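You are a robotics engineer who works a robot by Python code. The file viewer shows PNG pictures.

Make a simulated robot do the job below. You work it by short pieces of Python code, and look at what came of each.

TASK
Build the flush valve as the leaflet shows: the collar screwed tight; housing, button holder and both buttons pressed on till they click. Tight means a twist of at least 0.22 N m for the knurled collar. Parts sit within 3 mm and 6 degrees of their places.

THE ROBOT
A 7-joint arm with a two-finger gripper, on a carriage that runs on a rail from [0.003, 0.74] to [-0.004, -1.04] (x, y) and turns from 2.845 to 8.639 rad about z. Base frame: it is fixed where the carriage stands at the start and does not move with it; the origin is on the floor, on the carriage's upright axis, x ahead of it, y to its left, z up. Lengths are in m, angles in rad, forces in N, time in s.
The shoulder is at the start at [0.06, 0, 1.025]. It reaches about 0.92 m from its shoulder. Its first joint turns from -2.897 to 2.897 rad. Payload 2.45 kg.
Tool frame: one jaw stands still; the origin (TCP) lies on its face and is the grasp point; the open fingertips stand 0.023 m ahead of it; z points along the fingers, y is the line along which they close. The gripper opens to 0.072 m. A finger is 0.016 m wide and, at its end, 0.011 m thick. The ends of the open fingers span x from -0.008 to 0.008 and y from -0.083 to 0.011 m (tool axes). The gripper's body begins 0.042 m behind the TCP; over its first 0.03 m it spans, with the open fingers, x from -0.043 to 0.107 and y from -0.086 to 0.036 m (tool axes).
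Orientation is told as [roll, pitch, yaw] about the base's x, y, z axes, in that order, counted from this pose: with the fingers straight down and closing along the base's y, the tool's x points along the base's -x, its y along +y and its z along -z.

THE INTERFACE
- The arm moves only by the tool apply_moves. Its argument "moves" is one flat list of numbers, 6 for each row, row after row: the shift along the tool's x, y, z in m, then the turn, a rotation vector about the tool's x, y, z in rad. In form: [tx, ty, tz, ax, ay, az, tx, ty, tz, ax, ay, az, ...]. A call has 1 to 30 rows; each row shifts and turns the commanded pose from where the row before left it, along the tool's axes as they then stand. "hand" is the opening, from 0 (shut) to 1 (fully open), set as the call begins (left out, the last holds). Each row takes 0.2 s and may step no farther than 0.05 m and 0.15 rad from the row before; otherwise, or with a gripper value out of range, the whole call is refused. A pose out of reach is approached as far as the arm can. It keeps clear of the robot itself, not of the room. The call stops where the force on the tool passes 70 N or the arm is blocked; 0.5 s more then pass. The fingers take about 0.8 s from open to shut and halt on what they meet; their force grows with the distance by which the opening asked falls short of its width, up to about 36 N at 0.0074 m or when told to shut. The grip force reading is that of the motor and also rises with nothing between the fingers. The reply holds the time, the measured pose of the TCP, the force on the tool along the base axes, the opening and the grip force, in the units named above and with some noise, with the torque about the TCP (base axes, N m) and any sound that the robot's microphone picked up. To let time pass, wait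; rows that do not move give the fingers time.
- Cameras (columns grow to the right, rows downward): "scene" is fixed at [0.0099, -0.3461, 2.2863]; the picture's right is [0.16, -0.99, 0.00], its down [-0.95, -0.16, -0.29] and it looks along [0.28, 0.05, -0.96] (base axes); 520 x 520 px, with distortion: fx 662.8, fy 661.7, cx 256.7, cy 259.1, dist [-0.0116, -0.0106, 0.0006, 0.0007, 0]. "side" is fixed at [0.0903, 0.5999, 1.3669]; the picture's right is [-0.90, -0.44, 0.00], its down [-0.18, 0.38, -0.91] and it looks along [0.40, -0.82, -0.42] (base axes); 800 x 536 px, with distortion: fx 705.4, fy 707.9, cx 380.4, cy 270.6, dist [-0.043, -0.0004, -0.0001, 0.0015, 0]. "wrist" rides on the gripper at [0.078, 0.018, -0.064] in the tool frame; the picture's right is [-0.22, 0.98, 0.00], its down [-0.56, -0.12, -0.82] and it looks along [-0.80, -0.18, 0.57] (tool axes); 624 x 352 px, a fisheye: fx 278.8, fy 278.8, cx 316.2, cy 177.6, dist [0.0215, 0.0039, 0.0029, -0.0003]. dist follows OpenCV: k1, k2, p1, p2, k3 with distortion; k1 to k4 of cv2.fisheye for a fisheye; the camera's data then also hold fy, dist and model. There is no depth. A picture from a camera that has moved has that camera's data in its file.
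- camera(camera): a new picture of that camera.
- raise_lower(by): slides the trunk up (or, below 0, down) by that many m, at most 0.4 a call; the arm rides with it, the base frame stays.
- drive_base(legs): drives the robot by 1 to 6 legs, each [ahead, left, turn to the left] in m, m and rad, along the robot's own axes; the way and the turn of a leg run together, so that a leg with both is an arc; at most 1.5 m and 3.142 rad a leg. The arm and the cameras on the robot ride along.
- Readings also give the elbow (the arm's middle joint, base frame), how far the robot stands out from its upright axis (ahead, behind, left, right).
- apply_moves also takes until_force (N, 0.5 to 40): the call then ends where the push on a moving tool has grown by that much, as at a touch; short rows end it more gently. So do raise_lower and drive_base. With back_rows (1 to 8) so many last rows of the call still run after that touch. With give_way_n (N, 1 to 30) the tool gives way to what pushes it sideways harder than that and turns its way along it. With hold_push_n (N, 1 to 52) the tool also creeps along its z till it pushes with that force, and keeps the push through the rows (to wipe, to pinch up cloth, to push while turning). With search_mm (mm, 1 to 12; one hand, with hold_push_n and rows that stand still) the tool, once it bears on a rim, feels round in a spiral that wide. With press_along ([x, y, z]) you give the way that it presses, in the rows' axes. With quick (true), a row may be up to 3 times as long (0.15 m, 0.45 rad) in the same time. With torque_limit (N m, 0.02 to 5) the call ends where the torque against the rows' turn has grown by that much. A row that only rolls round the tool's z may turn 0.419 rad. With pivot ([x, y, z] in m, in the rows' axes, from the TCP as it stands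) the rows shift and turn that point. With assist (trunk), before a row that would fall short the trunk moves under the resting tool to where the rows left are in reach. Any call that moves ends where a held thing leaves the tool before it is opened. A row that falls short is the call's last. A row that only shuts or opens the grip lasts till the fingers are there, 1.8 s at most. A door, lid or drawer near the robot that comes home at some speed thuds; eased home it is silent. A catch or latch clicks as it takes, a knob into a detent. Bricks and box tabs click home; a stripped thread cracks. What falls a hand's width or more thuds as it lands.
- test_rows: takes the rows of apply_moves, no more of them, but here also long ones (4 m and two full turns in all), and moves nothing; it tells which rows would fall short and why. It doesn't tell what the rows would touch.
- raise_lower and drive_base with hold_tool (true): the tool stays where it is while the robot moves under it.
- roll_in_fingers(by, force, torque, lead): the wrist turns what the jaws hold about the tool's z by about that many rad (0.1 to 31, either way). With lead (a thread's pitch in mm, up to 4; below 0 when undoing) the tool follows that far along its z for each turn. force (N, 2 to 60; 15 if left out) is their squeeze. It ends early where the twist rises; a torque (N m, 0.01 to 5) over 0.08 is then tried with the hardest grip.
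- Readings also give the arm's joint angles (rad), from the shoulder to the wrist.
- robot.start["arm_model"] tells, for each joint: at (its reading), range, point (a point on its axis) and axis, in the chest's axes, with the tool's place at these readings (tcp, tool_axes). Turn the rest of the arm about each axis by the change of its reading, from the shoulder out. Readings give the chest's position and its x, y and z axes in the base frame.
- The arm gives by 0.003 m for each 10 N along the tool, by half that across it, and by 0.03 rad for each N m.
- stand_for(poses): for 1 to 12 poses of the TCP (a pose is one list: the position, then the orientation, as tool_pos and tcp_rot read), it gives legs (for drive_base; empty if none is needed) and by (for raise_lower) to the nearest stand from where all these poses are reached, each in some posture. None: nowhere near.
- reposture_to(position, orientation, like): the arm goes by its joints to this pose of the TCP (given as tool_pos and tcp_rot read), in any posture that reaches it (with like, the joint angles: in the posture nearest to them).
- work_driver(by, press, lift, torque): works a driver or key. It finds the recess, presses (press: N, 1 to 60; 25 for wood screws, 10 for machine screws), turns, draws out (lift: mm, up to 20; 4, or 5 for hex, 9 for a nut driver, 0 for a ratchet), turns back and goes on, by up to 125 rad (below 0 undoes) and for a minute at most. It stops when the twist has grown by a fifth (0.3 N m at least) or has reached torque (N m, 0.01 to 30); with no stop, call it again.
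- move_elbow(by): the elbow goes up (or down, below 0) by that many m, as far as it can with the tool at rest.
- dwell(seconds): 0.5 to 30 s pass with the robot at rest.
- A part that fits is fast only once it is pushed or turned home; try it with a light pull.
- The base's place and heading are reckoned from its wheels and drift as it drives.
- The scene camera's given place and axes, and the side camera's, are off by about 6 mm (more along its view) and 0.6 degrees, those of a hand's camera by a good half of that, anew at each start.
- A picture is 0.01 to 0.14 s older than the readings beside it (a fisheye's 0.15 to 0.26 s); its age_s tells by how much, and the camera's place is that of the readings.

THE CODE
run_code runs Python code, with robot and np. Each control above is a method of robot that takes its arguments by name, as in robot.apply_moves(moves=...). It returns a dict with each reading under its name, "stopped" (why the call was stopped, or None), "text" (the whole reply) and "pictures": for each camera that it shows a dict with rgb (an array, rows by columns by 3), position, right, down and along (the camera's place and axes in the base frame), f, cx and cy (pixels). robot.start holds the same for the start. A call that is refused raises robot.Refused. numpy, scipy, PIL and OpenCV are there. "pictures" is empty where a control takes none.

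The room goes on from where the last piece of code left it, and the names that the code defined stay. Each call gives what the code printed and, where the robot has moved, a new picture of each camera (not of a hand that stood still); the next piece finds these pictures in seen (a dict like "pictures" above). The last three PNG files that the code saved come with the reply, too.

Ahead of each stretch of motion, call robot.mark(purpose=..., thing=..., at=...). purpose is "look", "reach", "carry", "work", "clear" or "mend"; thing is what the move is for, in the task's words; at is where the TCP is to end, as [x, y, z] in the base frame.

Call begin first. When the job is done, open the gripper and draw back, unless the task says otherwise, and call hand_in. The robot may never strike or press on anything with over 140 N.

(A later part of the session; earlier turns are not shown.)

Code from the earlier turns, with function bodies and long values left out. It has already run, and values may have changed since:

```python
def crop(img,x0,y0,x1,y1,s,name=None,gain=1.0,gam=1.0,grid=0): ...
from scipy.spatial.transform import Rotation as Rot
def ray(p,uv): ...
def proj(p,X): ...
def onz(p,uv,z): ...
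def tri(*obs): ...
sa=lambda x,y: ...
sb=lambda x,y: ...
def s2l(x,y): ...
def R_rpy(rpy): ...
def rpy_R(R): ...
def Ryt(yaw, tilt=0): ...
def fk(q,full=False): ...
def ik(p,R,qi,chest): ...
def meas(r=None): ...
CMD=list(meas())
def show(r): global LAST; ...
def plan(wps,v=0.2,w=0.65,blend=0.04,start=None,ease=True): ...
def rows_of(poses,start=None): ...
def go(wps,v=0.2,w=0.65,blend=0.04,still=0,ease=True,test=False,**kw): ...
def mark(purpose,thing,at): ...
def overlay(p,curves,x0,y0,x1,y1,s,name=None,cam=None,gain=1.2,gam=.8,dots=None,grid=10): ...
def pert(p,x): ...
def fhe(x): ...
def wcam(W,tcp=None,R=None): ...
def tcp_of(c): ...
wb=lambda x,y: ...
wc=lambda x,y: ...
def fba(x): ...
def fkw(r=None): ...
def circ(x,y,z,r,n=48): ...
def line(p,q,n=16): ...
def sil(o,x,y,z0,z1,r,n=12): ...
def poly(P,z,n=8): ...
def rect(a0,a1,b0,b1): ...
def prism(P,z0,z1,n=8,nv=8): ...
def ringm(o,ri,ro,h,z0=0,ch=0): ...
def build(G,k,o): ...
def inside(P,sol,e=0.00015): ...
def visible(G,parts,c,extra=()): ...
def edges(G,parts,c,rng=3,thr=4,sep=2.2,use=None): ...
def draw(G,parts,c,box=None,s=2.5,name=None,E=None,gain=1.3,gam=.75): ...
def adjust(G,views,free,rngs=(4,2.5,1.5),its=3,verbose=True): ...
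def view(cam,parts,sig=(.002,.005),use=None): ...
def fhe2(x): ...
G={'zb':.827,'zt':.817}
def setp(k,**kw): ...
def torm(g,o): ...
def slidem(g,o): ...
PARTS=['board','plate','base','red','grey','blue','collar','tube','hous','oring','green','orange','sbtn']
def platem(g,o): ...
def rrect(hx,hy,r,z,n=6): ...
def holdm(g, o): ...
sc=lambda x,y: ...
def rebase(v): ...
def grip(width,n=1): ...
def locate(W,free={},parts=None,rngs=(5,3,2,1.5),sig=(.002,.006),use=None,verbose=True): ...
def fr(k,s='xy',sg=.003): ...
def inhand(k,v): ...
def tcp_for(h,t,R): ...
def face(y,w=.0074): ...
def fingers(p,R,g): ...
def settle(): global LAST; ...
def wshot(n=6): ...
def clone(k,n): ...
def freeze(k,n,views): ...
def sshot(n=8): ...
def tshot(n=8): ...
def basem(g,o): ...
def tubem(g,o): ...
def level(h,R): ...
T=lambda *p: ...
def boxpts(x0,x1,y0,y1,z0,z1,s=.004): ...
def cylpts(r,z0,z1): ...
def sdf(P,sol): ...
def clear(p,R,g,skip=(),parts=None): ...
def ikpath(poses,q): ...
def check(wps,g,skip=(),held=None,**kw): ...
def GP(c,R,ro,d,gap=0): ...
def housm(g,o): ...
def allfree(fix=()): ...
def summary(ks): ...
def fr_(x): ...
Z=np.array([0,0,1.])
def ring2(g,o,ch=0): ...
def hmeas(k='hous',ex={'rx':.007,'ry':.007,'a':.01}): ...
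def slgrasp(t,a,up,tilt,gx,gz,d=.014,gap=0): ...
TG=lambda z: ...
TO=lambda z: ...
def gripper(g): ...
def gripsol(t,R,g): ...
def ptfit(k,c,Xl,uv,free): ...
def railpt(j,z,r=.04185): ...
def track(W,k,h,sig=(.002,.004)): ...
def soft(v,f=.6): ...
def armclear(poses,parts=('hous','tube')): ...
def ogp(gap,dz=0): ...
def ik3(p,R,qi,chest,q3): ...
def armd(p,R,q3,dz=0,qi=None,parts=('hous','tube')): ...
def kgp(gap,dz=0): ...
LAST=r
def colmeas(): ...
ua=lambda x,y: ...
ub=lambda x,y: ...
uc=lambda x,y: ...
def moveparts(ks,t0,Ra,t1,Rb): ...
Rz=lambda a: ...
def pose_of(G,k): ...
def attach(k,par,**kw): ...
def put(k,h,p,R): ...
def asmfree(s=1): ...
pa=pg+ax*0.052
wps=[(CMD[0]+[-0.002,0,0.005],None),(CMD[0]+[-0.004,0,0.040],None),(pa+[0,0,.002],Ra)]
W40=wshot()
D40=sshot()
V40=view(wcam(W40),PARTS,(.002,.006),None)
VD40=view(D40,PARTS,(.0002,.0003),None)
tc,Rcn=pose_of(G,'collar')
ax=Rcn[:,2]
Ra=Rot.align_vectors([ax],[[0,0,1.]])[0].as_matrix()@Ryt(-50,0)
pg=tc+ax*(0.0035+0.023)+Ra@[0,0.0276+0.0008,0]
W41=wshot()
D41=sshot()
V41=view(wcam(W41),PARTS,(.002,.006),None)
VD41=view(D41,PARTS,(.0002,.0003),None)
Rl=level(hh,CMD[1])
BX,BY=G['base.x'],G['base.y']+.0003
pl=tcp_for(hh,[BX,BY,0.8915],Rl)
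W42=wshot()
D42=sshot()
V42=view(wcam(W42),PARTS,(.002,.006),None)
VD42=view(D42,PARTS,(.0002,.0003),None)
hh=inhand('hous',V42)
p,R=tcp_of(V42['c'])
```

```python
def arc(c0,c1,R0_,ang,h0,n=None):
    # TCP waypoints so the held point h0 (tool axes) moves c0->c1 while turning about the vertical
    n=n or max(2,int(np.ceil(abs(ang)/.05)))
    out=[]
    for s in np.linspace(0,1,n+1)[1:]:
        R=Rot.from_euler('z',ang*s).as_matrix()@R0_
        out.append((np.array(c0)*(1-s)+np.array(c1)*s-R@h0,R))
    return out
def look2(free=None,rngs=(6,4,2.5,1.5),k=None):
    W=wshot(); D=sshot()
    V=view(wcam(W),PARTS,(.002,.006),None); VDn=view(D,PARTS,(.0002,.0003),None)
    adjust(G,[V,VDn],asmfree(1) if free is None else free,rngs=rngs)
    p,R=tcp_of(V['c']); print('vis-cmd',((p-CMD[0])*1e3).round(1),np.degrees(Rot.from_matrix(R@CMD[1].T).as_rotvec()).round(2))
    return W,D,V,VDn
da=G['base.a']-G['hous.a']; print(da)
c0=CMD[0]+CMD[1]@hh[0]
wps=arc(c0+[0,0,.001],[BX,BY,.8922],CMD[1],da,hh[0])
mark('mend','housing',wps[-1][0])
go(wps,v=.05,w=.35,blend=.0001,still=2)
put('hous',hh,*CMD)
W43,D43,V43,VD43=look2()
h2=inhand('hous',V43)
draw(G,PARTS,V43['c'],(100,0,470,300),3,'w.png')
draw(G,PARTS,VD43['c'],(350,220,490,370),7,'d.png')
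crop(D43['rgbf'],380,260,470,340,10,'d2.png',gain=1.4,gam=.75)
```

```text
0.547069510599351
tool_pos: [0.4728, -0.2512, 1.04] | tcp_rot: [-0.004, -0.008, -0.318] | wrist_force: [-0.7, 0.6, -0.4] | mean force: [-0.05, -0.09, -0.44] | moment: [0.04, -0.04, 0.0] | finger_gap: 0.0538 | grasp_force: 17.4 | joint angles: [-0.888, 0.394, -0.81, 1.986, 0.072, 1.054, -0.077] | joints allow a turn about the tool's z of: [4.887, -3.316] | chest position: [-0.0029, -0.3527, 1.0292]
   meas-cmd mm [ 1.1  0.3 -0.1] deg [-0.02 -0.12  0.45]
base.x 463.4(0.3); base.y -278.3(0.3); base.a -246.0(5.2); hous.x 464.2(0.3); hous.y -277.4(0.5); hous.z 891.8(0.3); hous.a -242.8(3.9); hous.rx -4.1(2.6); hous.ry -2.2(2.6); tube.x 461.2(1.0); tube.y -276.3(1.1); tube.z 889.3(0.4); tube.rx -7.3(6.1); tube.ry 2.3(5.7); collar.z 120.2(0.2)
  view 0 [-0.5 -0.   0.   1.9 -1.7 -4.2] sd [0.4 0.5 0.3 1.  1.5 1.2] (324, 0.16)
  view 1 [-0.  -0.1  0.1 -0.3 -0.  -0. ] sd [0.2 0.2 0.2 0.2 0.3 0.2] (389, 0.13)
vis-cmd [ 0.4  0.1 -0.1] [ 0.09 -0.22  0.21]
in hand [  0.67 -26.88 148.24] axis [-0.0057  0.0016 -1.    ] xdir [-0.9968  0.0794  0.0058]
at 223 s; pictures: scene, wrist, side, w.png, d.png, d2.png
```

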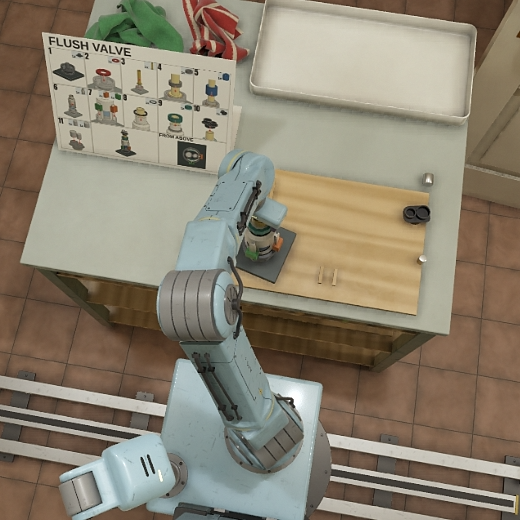

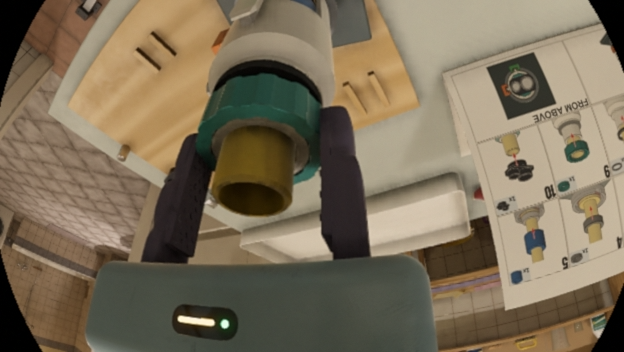

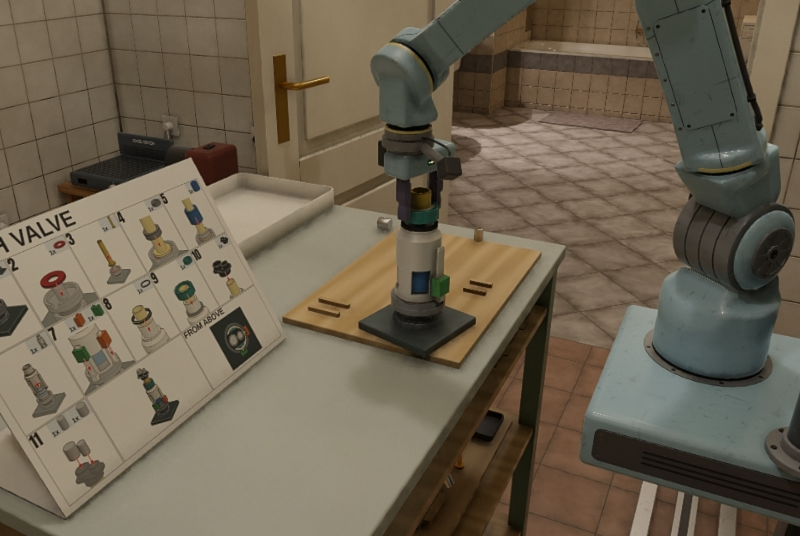

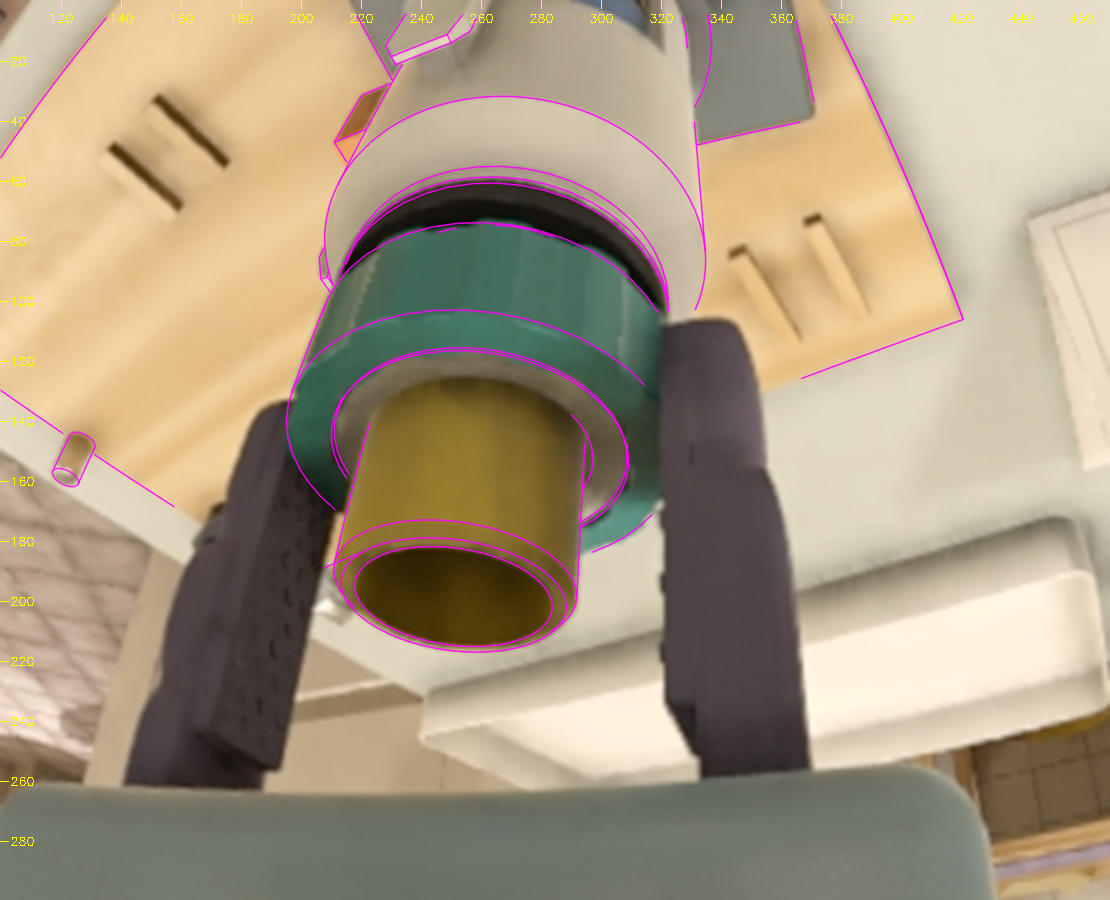

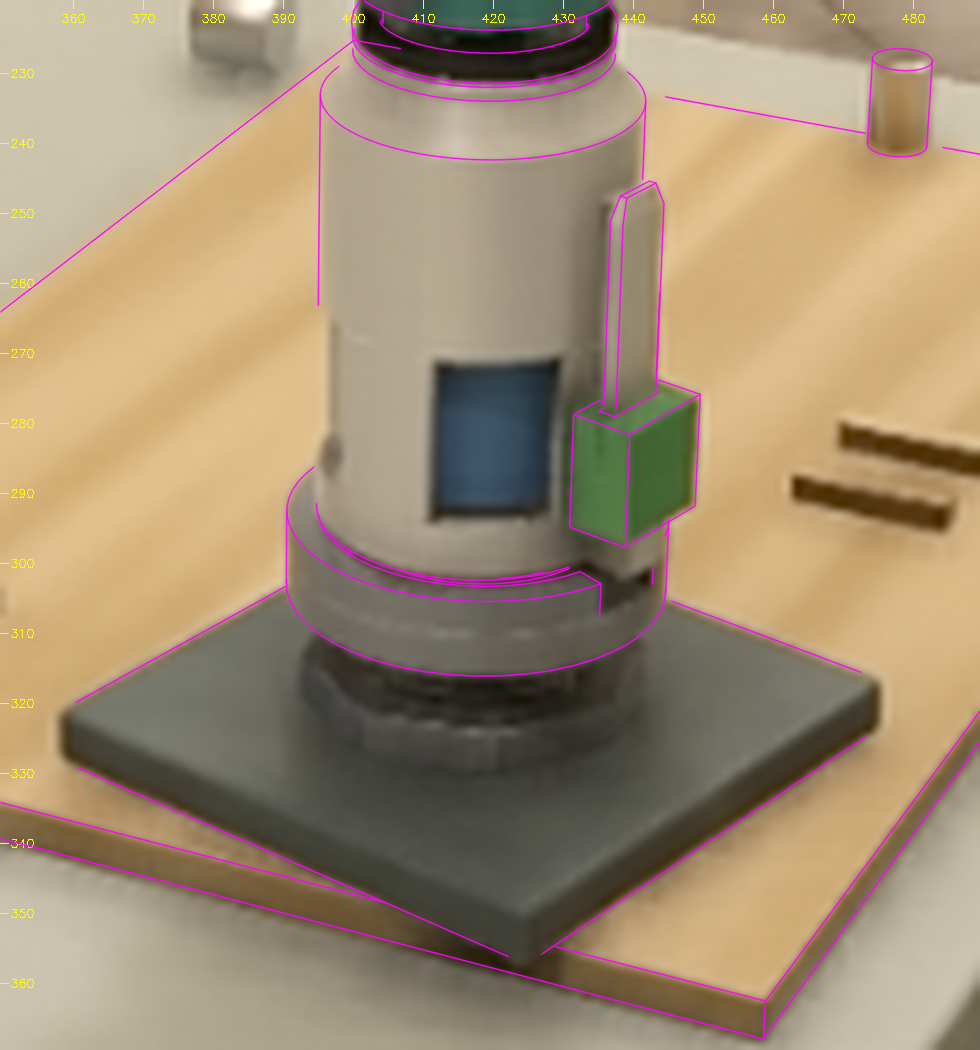

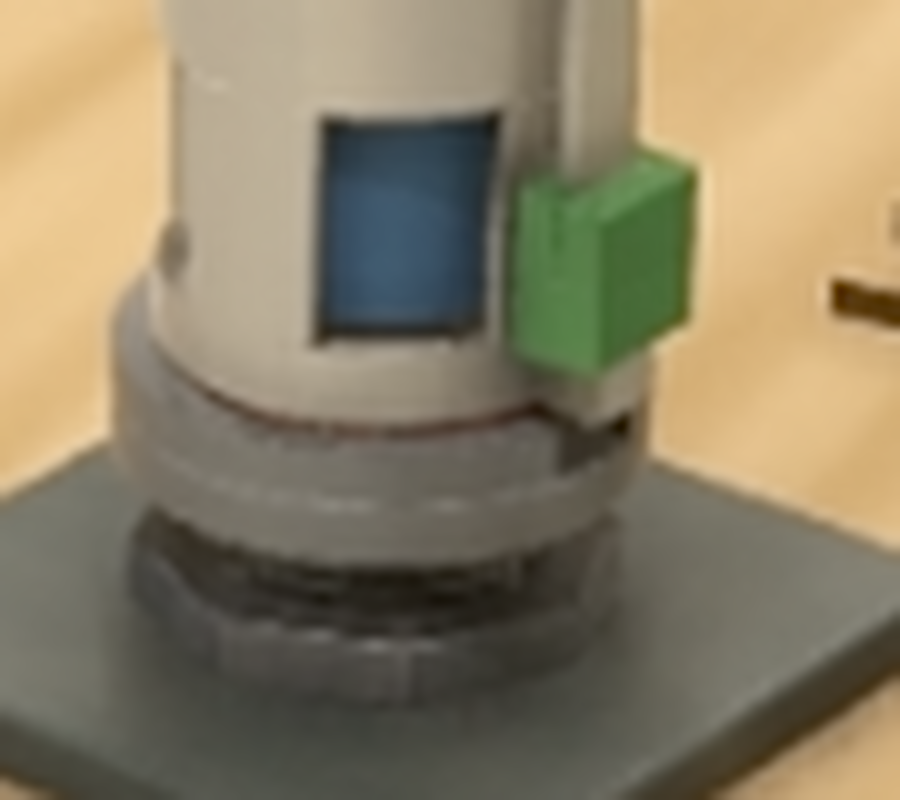

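```python
p0=CMD[0]+[-.0005,-.0006,0]
mark('mend','housing',p0-Z*.009)
r=go([(p0-Z*.001,None),(p0-Z*.0125,None)],v=.008,blend=.0005,until_force=7)
put('hous',h2,*meas()); setp('hous',x=BX,y=BY,rx=0,ry=0)
W44,D44,V44,VD44=look2()
print(LAST['text'][:400])
draw(G,PARTS,V44['c'],(100,0,470,300),3,'w.png')
draw(G,PARTS,VD44['c'],(350,220,490,370),7,'d.png')
```

```text
STOPPED stopped in row 10: the force on the tool changed by as much as was asked; the commanded pose now lies on the row's line, as far along as the tool got
tool_pos: [0.4723, -0.2524, 1.0292] | tcp_rot: [-0.004, -0.008, -0.318] | wrist_force: [0.5, -0.5, 1.4] | moment: [0.06, -0.01, -0.02] | finger_gap: 0.0538 | grasp_force: 17.3 | joint angles: [-0.88, 0.407, -0.799, 2.004, 0.094, 1.025, -0.079] | joints allow a turn about the tool's z of: [4.887, -3.316] | chest position: [-0.0029, -0.3528, 1.0291] | stopped in row 10: the force on the tool changed by as much as was asked; the commanded pose now lies on the row's line, as far along as the tool got
   meas-cmd mm [0. 0. 0.] deg [-0.02 -0.12  0.45]
base.x 463.4(0.3); base.y -278.2(0.3); base.a -246.1(4.9); hous.x 463.3(0.3); hous.y -277.4(0.5); hous.z 882.8(0.3); hous.a -241.8(4.2); hous.rx 0.3(3.2); hous.ry -1.3(2.7); tube.x 460.5(0.8); tube.y -276.2(1.0); tube.z 889.0(0.3); tube.rx -3.9(5.1); tube.ry 3.8(4.9); collar.z 120.1(0.2)
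  view 0 [-0.9  0.6  1.8  1.7 -1.8 -4.1] sd [0.4 0.5 0.3 1.  1.5 1.2] (331, 0.2)
  view 1 [-0.  -0.1  0.1 -0.3 -0.  -0. ] sd [0.2 0.2 0.2 0.2 0.3 0.2] (416, 0.12)
vis-cmd [-0.9  0.5  1.9] [ 0.08 -0.22  0.22]
time_s: 225.5
tool_pos: [0.4723, -0.2523, 1.0292]
tcp_rot: [-0.004, -0.008, -0.318]
wrist_force: [-0.2, -0.3, 0.6]
mean force: [0.29, 0.02, 0.2]
moment: [-0.01, -0.03, 0.01]
finger_gap: 0.0538
grasp_force: 17.6
joint angles: [-0.88, 0.407, -0.799, 2.004, 0.094, 1.025, -0.079]
elbow: [0.1966, -0.2296, 1.3932]
trunk travel left (down, up): [-0.511, 0.079]
robot x, y, heading: [0.0003, -0.3564, -0.01
at 226 s; pictures: scene, wrist, side, w.png, d.png
```

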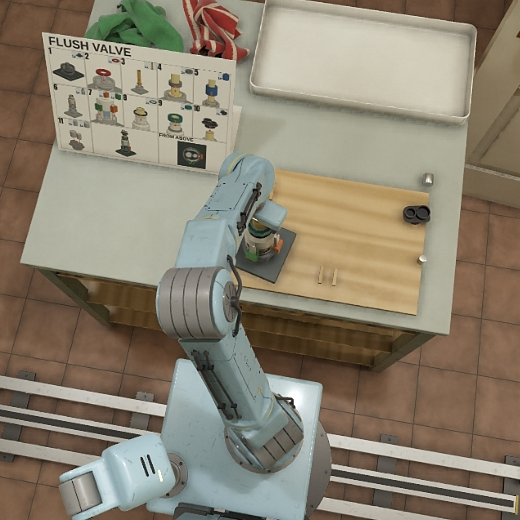

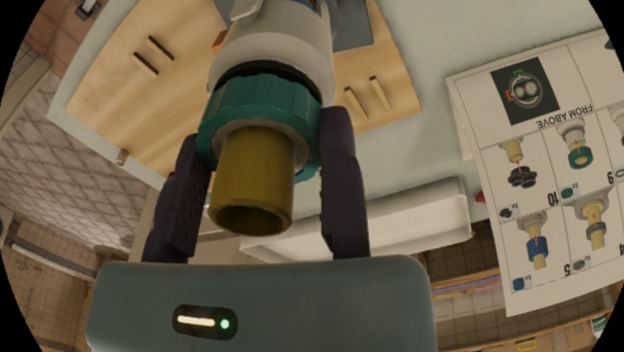

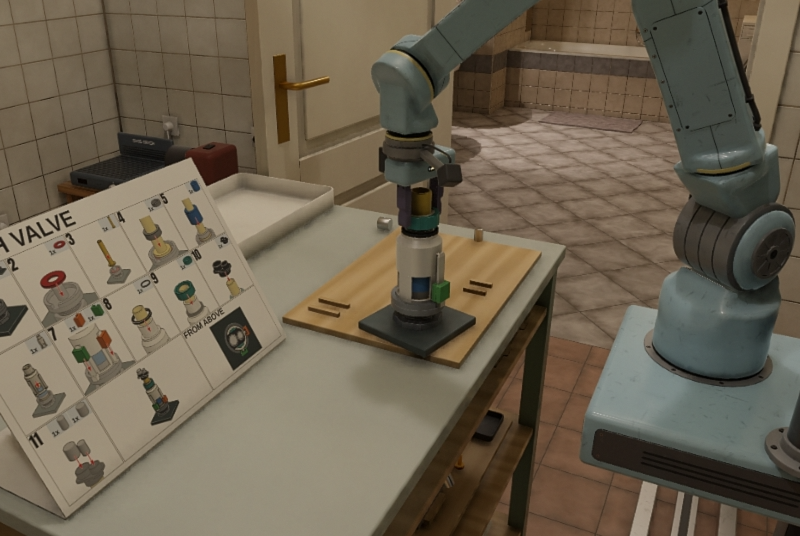

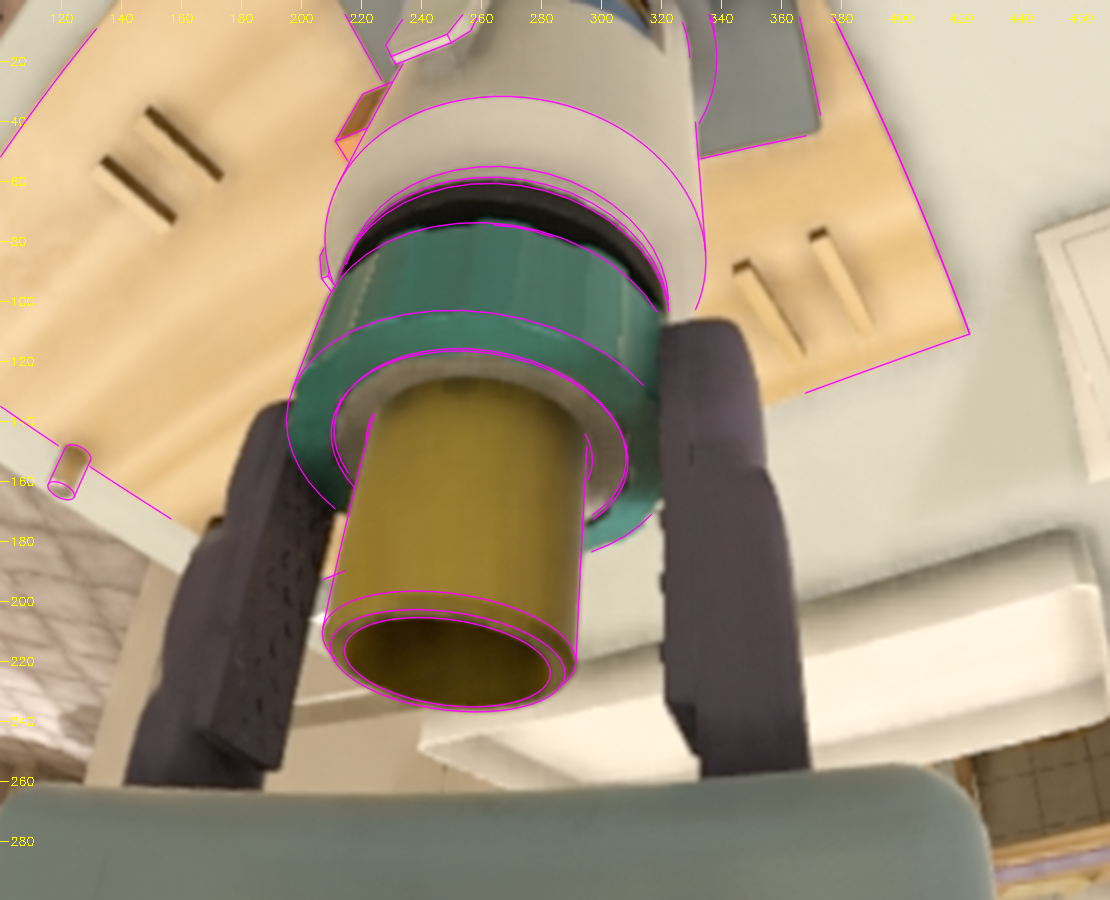

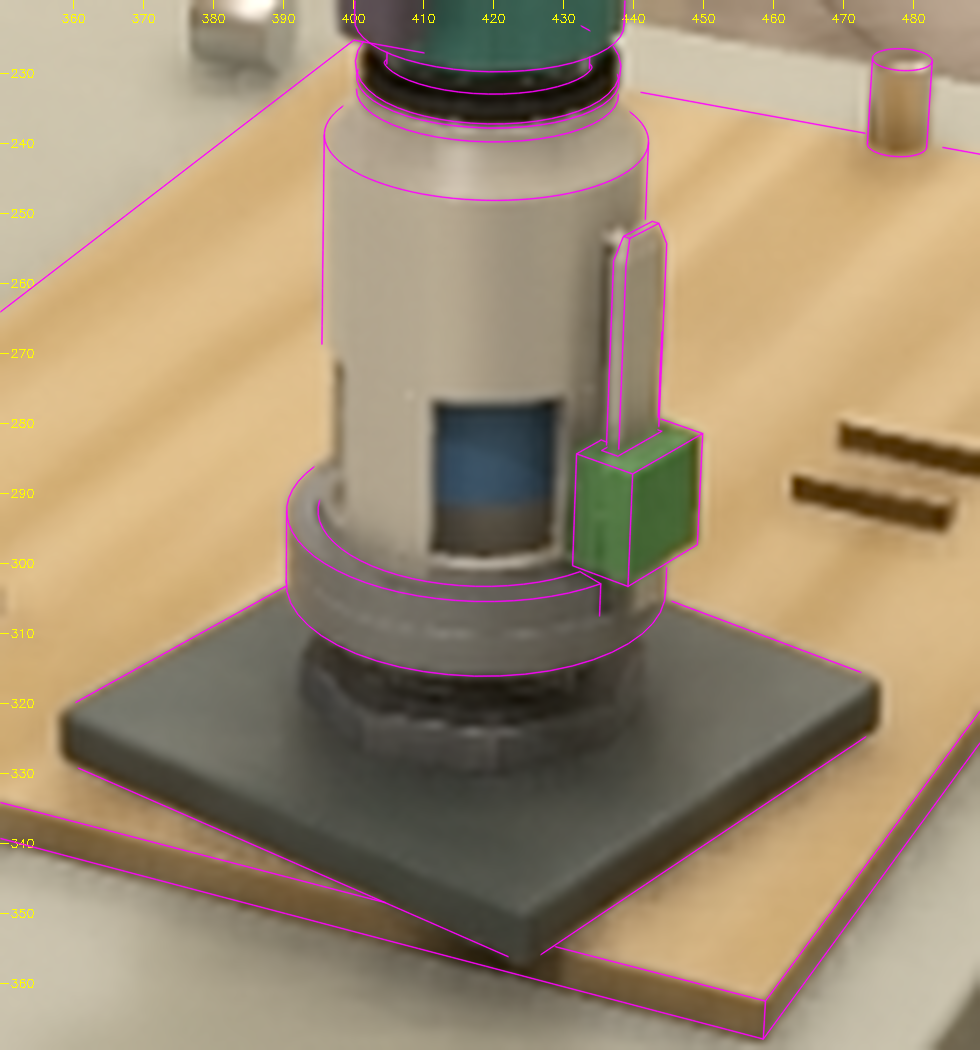

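```python
mark('mend','housing',CMD[0]-Z*.003)
r=go([(CMD[0]-Z*.0055,None)],v=.008,blend=.0005,until_force=14)
```

```text
tool_pos: [0.4725, -0.2525, 1.0289] | tcp_rot: [-0.006, -0.006, -0.321] | wrist_force: [-3.2, 0.1, 14.0] | moment: [-0.18, 0.12, -0.06] | finger_gap: 0.0538 | grasp_force: 17.9 | joint angles: [-0.878, 0.41, -0.799, 2.0, 0.094, 1.026, -0.079] | joints allow a turn about the tool's z of: [4.887, -4.014] | chest position: [-0.0024, -0.3538, 1.0283]
   meas-cmd mm [ 0.2 -0.1  5.2] deg [-0.09  0.03  0.28]
at 227 s; pictures: scene, wrist, side
```

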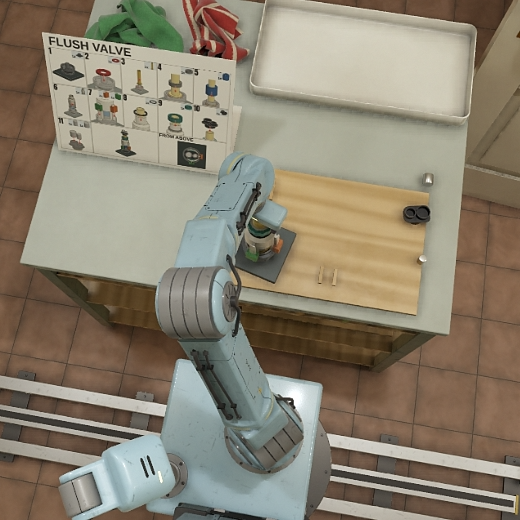

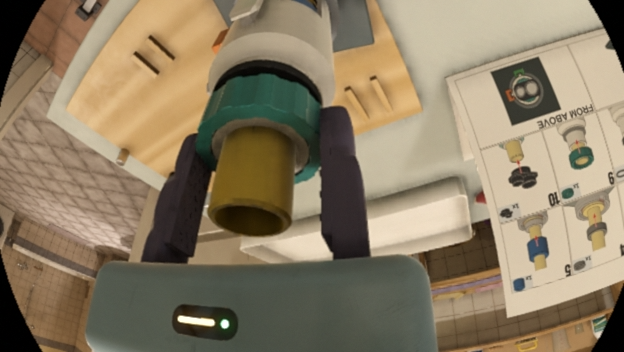

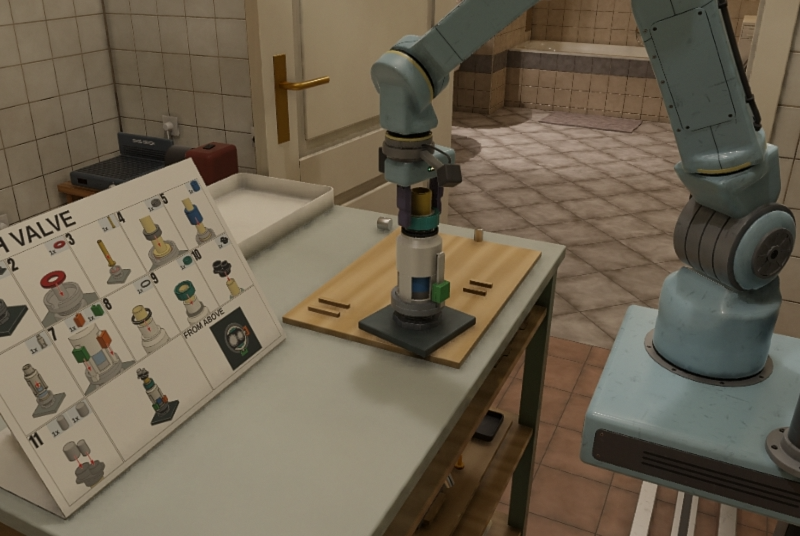

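```python
pseat=meas()[0]+[0,0,.0003]
mark('mend','housing',pseat+Z*.002)
r=go([(pseat+Z*.002,None)],v=.015,blend=.0005,still=3)
```

```text
tool_pos: [0.473, -0.2519, 1.0322] | tcp_rot: [-0.002, -0.007, -0.319] | wrist_force: [-0.3, -0.8, -1.3] | mean force: [-0.64, -0.43, -1.13] | moment: [0.03, 0.02, 0.01] | finger_gap: 0.0538 | grasp_force: 17.8 | joint angles: [-0.876, 0.405, -0.798, 1.997, 0.089, 1.033, -0.079] | joints allow a turn about the tool's z of: [4.887, -3.316] | chest position: [-0.0015, -0.3537, 1.0291]
   meas-cmd mm [0.5 0.6 1. ] deg [ 0.11 -0.1   0.4 ]
at 229 s; pictures: scene, wrist, side
```

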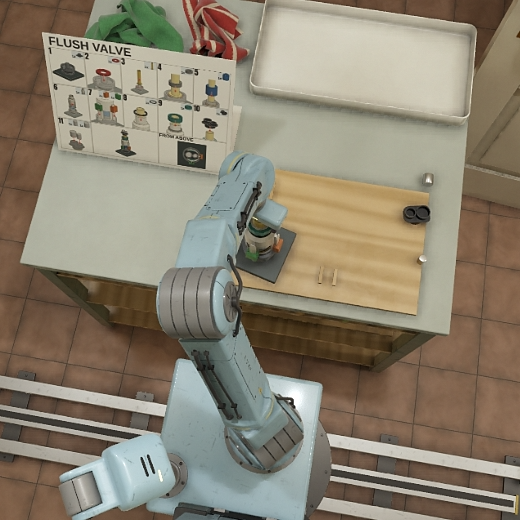

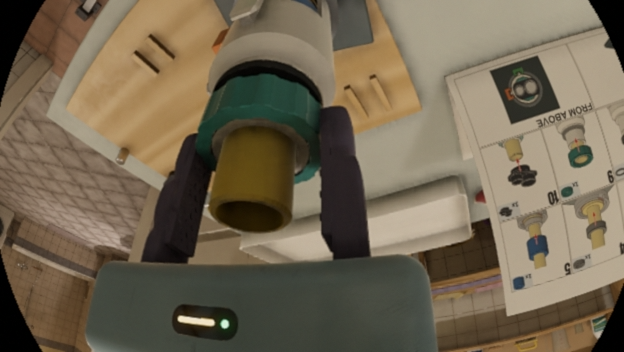

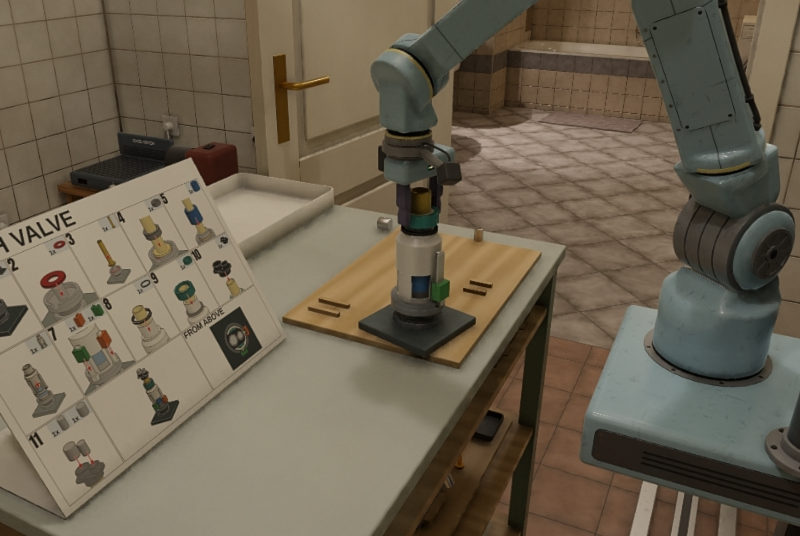

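```python
mark('mend','housing',pseat+Z*.032)
r=go([(pseat+[-.0003,-.0003,.032],None)],v=.04,blend=.0005)
setp('hous',z=.8829+.032)
W45,D45,V45,VD45=look2()
h2=inhand('hous',V45)
draw(G,PARTS,V45['c'],(100,0,470,300),3,'w.png')
draw(G,PARTS,VD45['c'],(380,260,470,340),10,'d.png')
crop(D45['rgbf'],380,260,470,340,10,'d2.png',gain=1.4,gam=.75)
```

```text
tool_pos: [0.4727, -0.2517, 1.0626] | tcp_rot: [-0.002, -0.007, -0.32] | wrist_force: [-0.7, 1.2, -1.9] | moment: [0.04, -0.02, -0.04] | finger_gap: 0.0538 | grasp_force: 17.5 | joint angles: [-0.899, 0.358, -0.819, 1.951, 0.007, 1.122, -0.058] | joints allow a turn about the tool's z of: [4.887, -3.316] | chest position: [-0.0014, -0.3537, 1.0291]
   meas-cmd mm [0.5 1.1 1.4] deg [ 0.11 -0.1   0.34]
base.x 463.4(0.2); base.y -278.1(0.4); base.a -245.2(5.9); hous.x 464.4(0.3); hous.y -277.8(0.6); hous.z 915.0(0.3); hous.a -244.1(4.1); hous.rx -1.8(2.3); hous.ry -5.1(2.5); tube.x 460.8(1.4); tube.y -279.2(1.2); tube.z 891.2(0.5); tube.rx -24.8(6.4); tube.ry -0.6(7.5); collar.z 120.1(0.2)
  view 0 [-0.7 -0.5  0.3 -0.4 -3.4 -2.1] sd [0.5 0.6 0.3 1.  1.5 1.3] (333, 0.28)
  view 1 [-0.  -0.   0.1 -0.3 -0.  -0. ] sd [0.2 0.2 0.2 0.2 0.3 0.2] (415, 0.13)
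vis-cmd [-0.2  0.4  1.6] [ 0.08 -0.29  0.22]
in hand [  0.74 -26.34 147.84] axis [-0.0049 -0.0012 -1.    ] xdir [-0.9969  0.078   0.0048]
at 231 s; pictures: scene, wrist, side, w.png, d.png, d2.png
```

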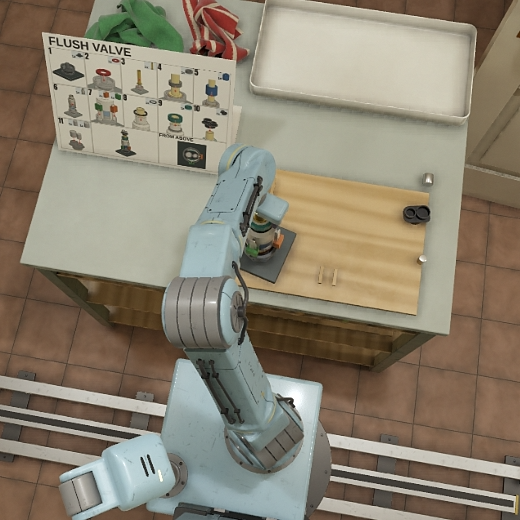

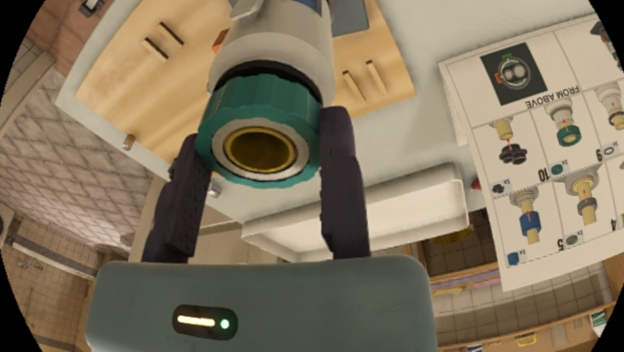

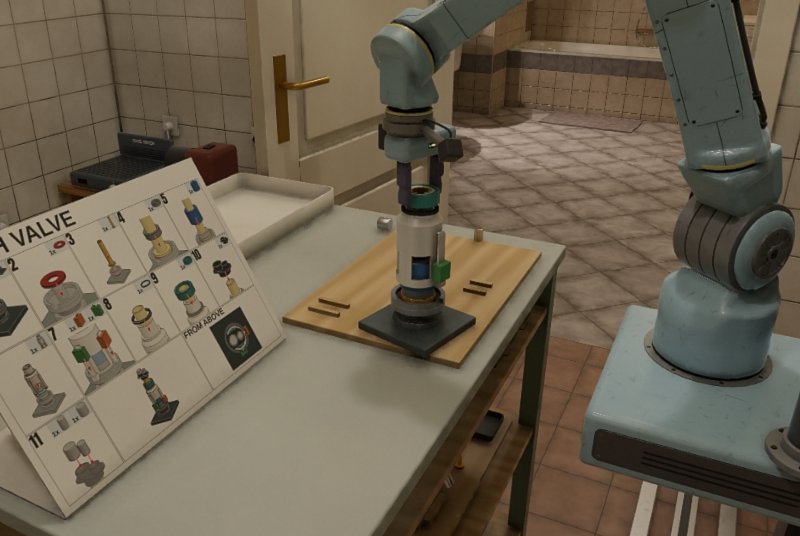

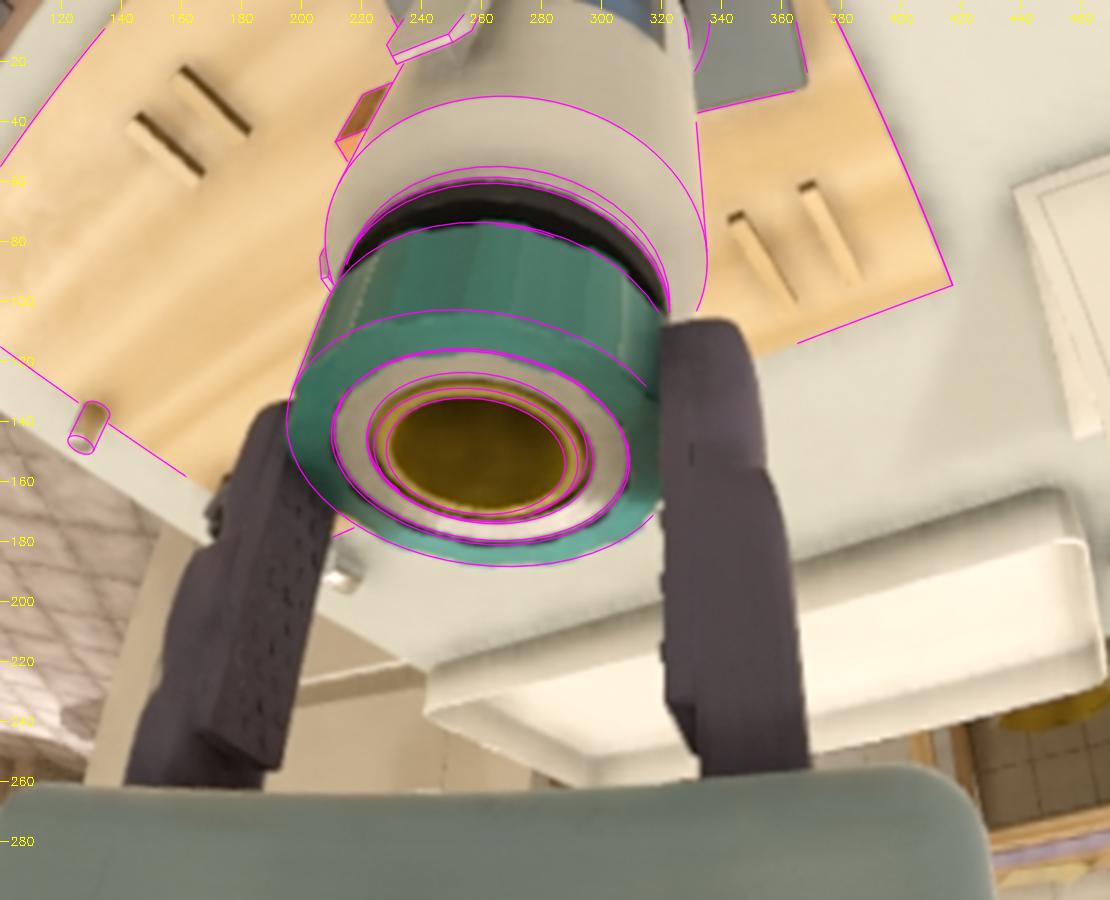

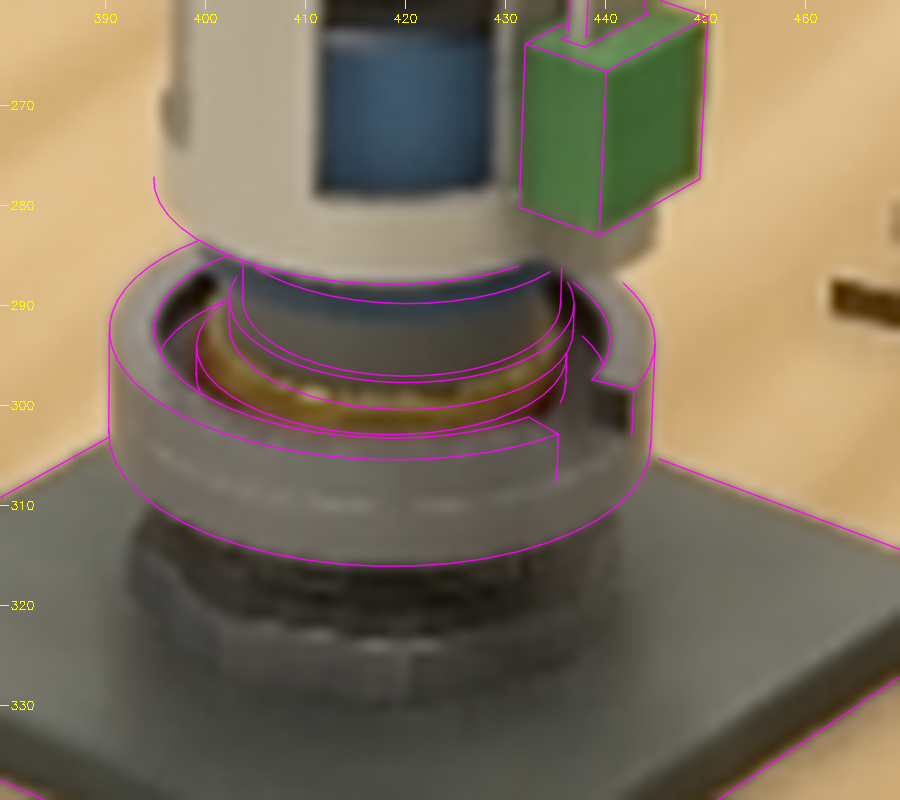

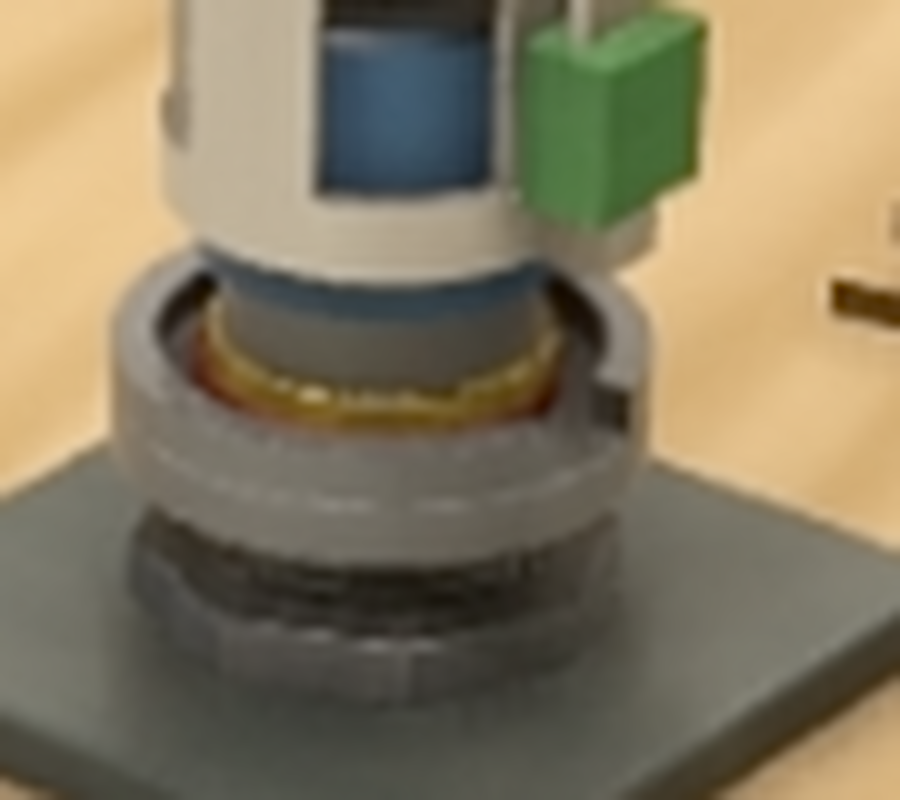

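```python
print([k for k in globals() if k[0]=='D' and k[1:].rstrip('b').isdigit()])
setp('tube',x=G['base.x'],y=G['base.y'],z=.8874,rx=0,ry=0)
draw(G,PARTS,VD45['c'],(380,260,470,340),10,'d.png')
draw(G,PARTS,V45['c'],(180,80,340,210),6,'w.png')
adjust(G,[V45,VD45],fr('tube','xyzuv',.001),rngs=(1.5,1.2,1))
```

```text
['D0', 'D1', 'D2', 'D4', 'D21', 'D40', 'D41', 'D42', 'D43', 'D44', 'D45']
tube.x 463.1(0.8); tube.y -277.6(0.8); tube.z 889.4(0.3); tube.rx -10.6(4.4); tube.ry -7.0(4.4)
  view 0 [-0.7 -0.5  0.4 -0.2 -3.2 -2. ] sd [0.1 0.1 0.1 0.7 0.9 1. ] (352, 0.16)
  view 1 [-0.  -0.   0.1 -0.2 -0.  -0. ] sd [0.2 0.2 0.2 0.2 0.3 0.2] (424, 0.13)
at 231 s; pictures: d.png, w.png
```

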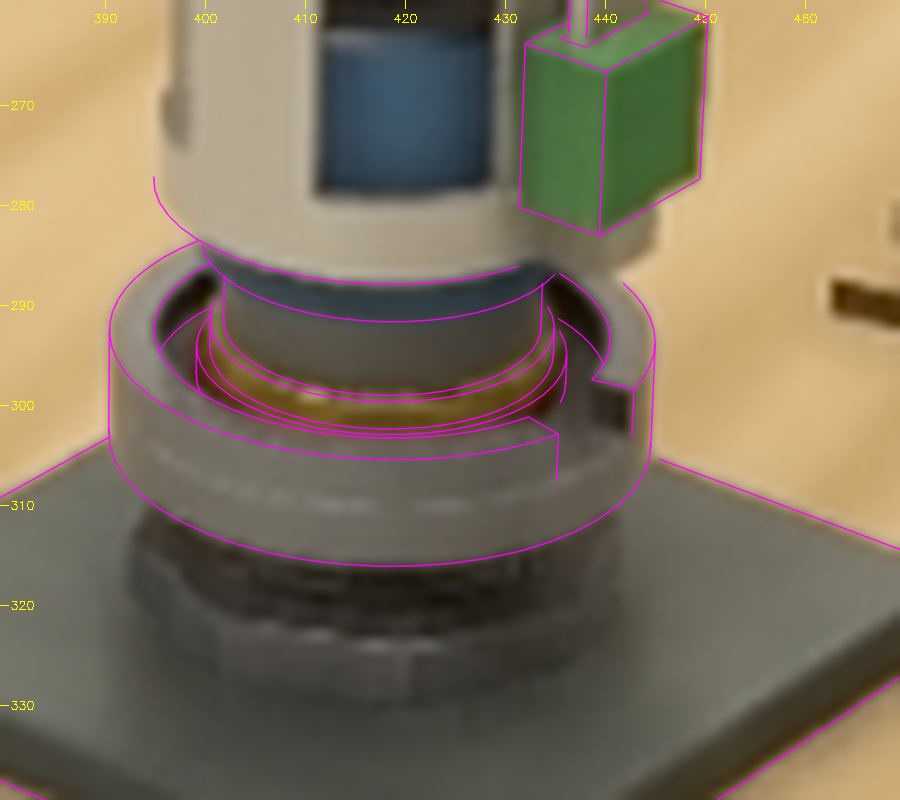

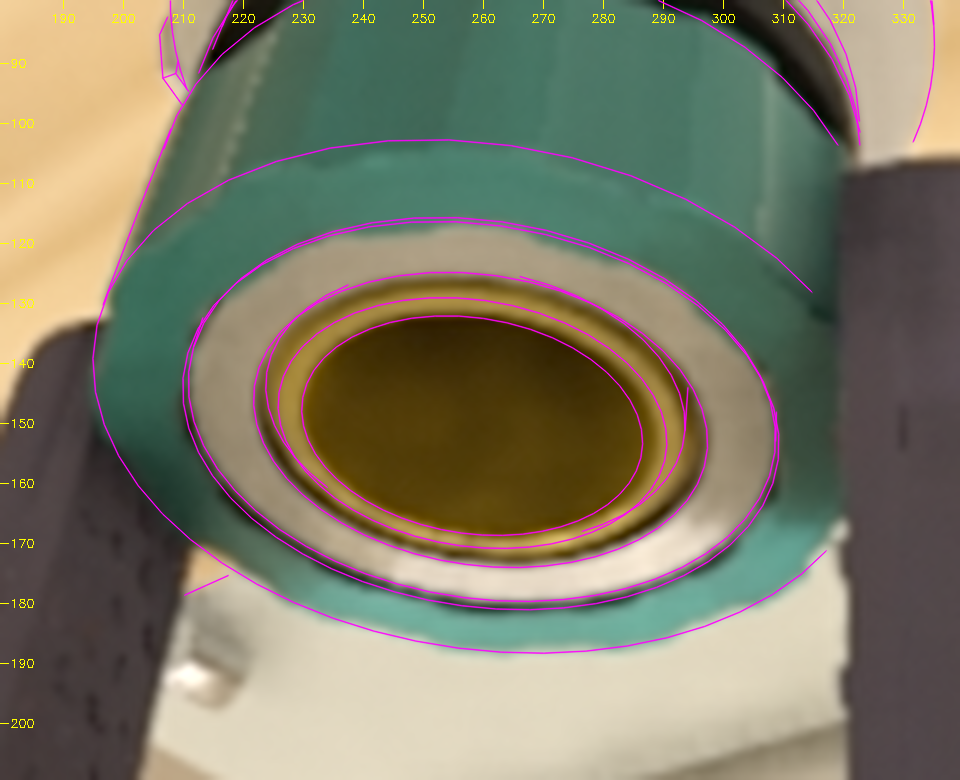

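```python
setp('tube',x=G['base.x'],y=G['base.y'],z=.8876,rx=0,ry=0,h=.166)
p0=pseat+[-.0004,-.0003,0]
mark('mend','housing',p0)
poses=plan([(p0+Z*.011,None)],v=.035,blend=.0005)
go([(p0+Z*.011,None)],v=.035,blend=.0005)
r=go([(p0-Z*.004,None)],v=.010,blend=.0005,until_force=10)
```

```text
tool_pos: [0.4731, -0.2501, 1.0427] | tcp_rot: [-0.002, -0.007, -0.32] | wrist_force: [0.2, 0.4, -1.8] | moment: [0.05, 0.02, -0.01] | finger_gap: 0.0538 | grasp_force: 17.0 | joint angles: [-0.881, 0.386, -0.798, 1.984, 0.058, 1.059, -0.065] | joints allow a turn about the tool's z of: [4.887, -3.316] | chest position: [-0.0014, -0.3537, 1.0291]
   meas-cmd mm [1.  2.7 2.5] deg [ 0.11 -0.1   0.34]
STOPPED stopped in row 10: the force on the tool changed by as much as was asked; the commanded pose now lies on the row's line, as far along as the tool got
tool_pos: [0.4726, -0.2525, 1.0295] | tcp_rot: [-0.002, -0.007, -0.32] | wrist_force: [-0.1, -0.9, 0.8] | moment: [0.0, -0.07, 0.04] | finger_gap: 0.0538 | grasp_force: 17.5 | joint angles: [-0.869, 0.401, -0.785, 2.004, 0.087, 1.021, -0.07] | joints allow a turn about the tool's z of: [4.887, -3.316] | chest position: [-0.0015, -0.3537, 1.029] | stopped in row 10: the force on the tool changed by as much as was asked; the commanded pose now lies on the row's line, as far along as the tool got
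   meas-cmd mm [0. 0. 0.] deg [ 0.11 -0.1   0.34]
at 235 s; pictures: scene, wrist, side
```

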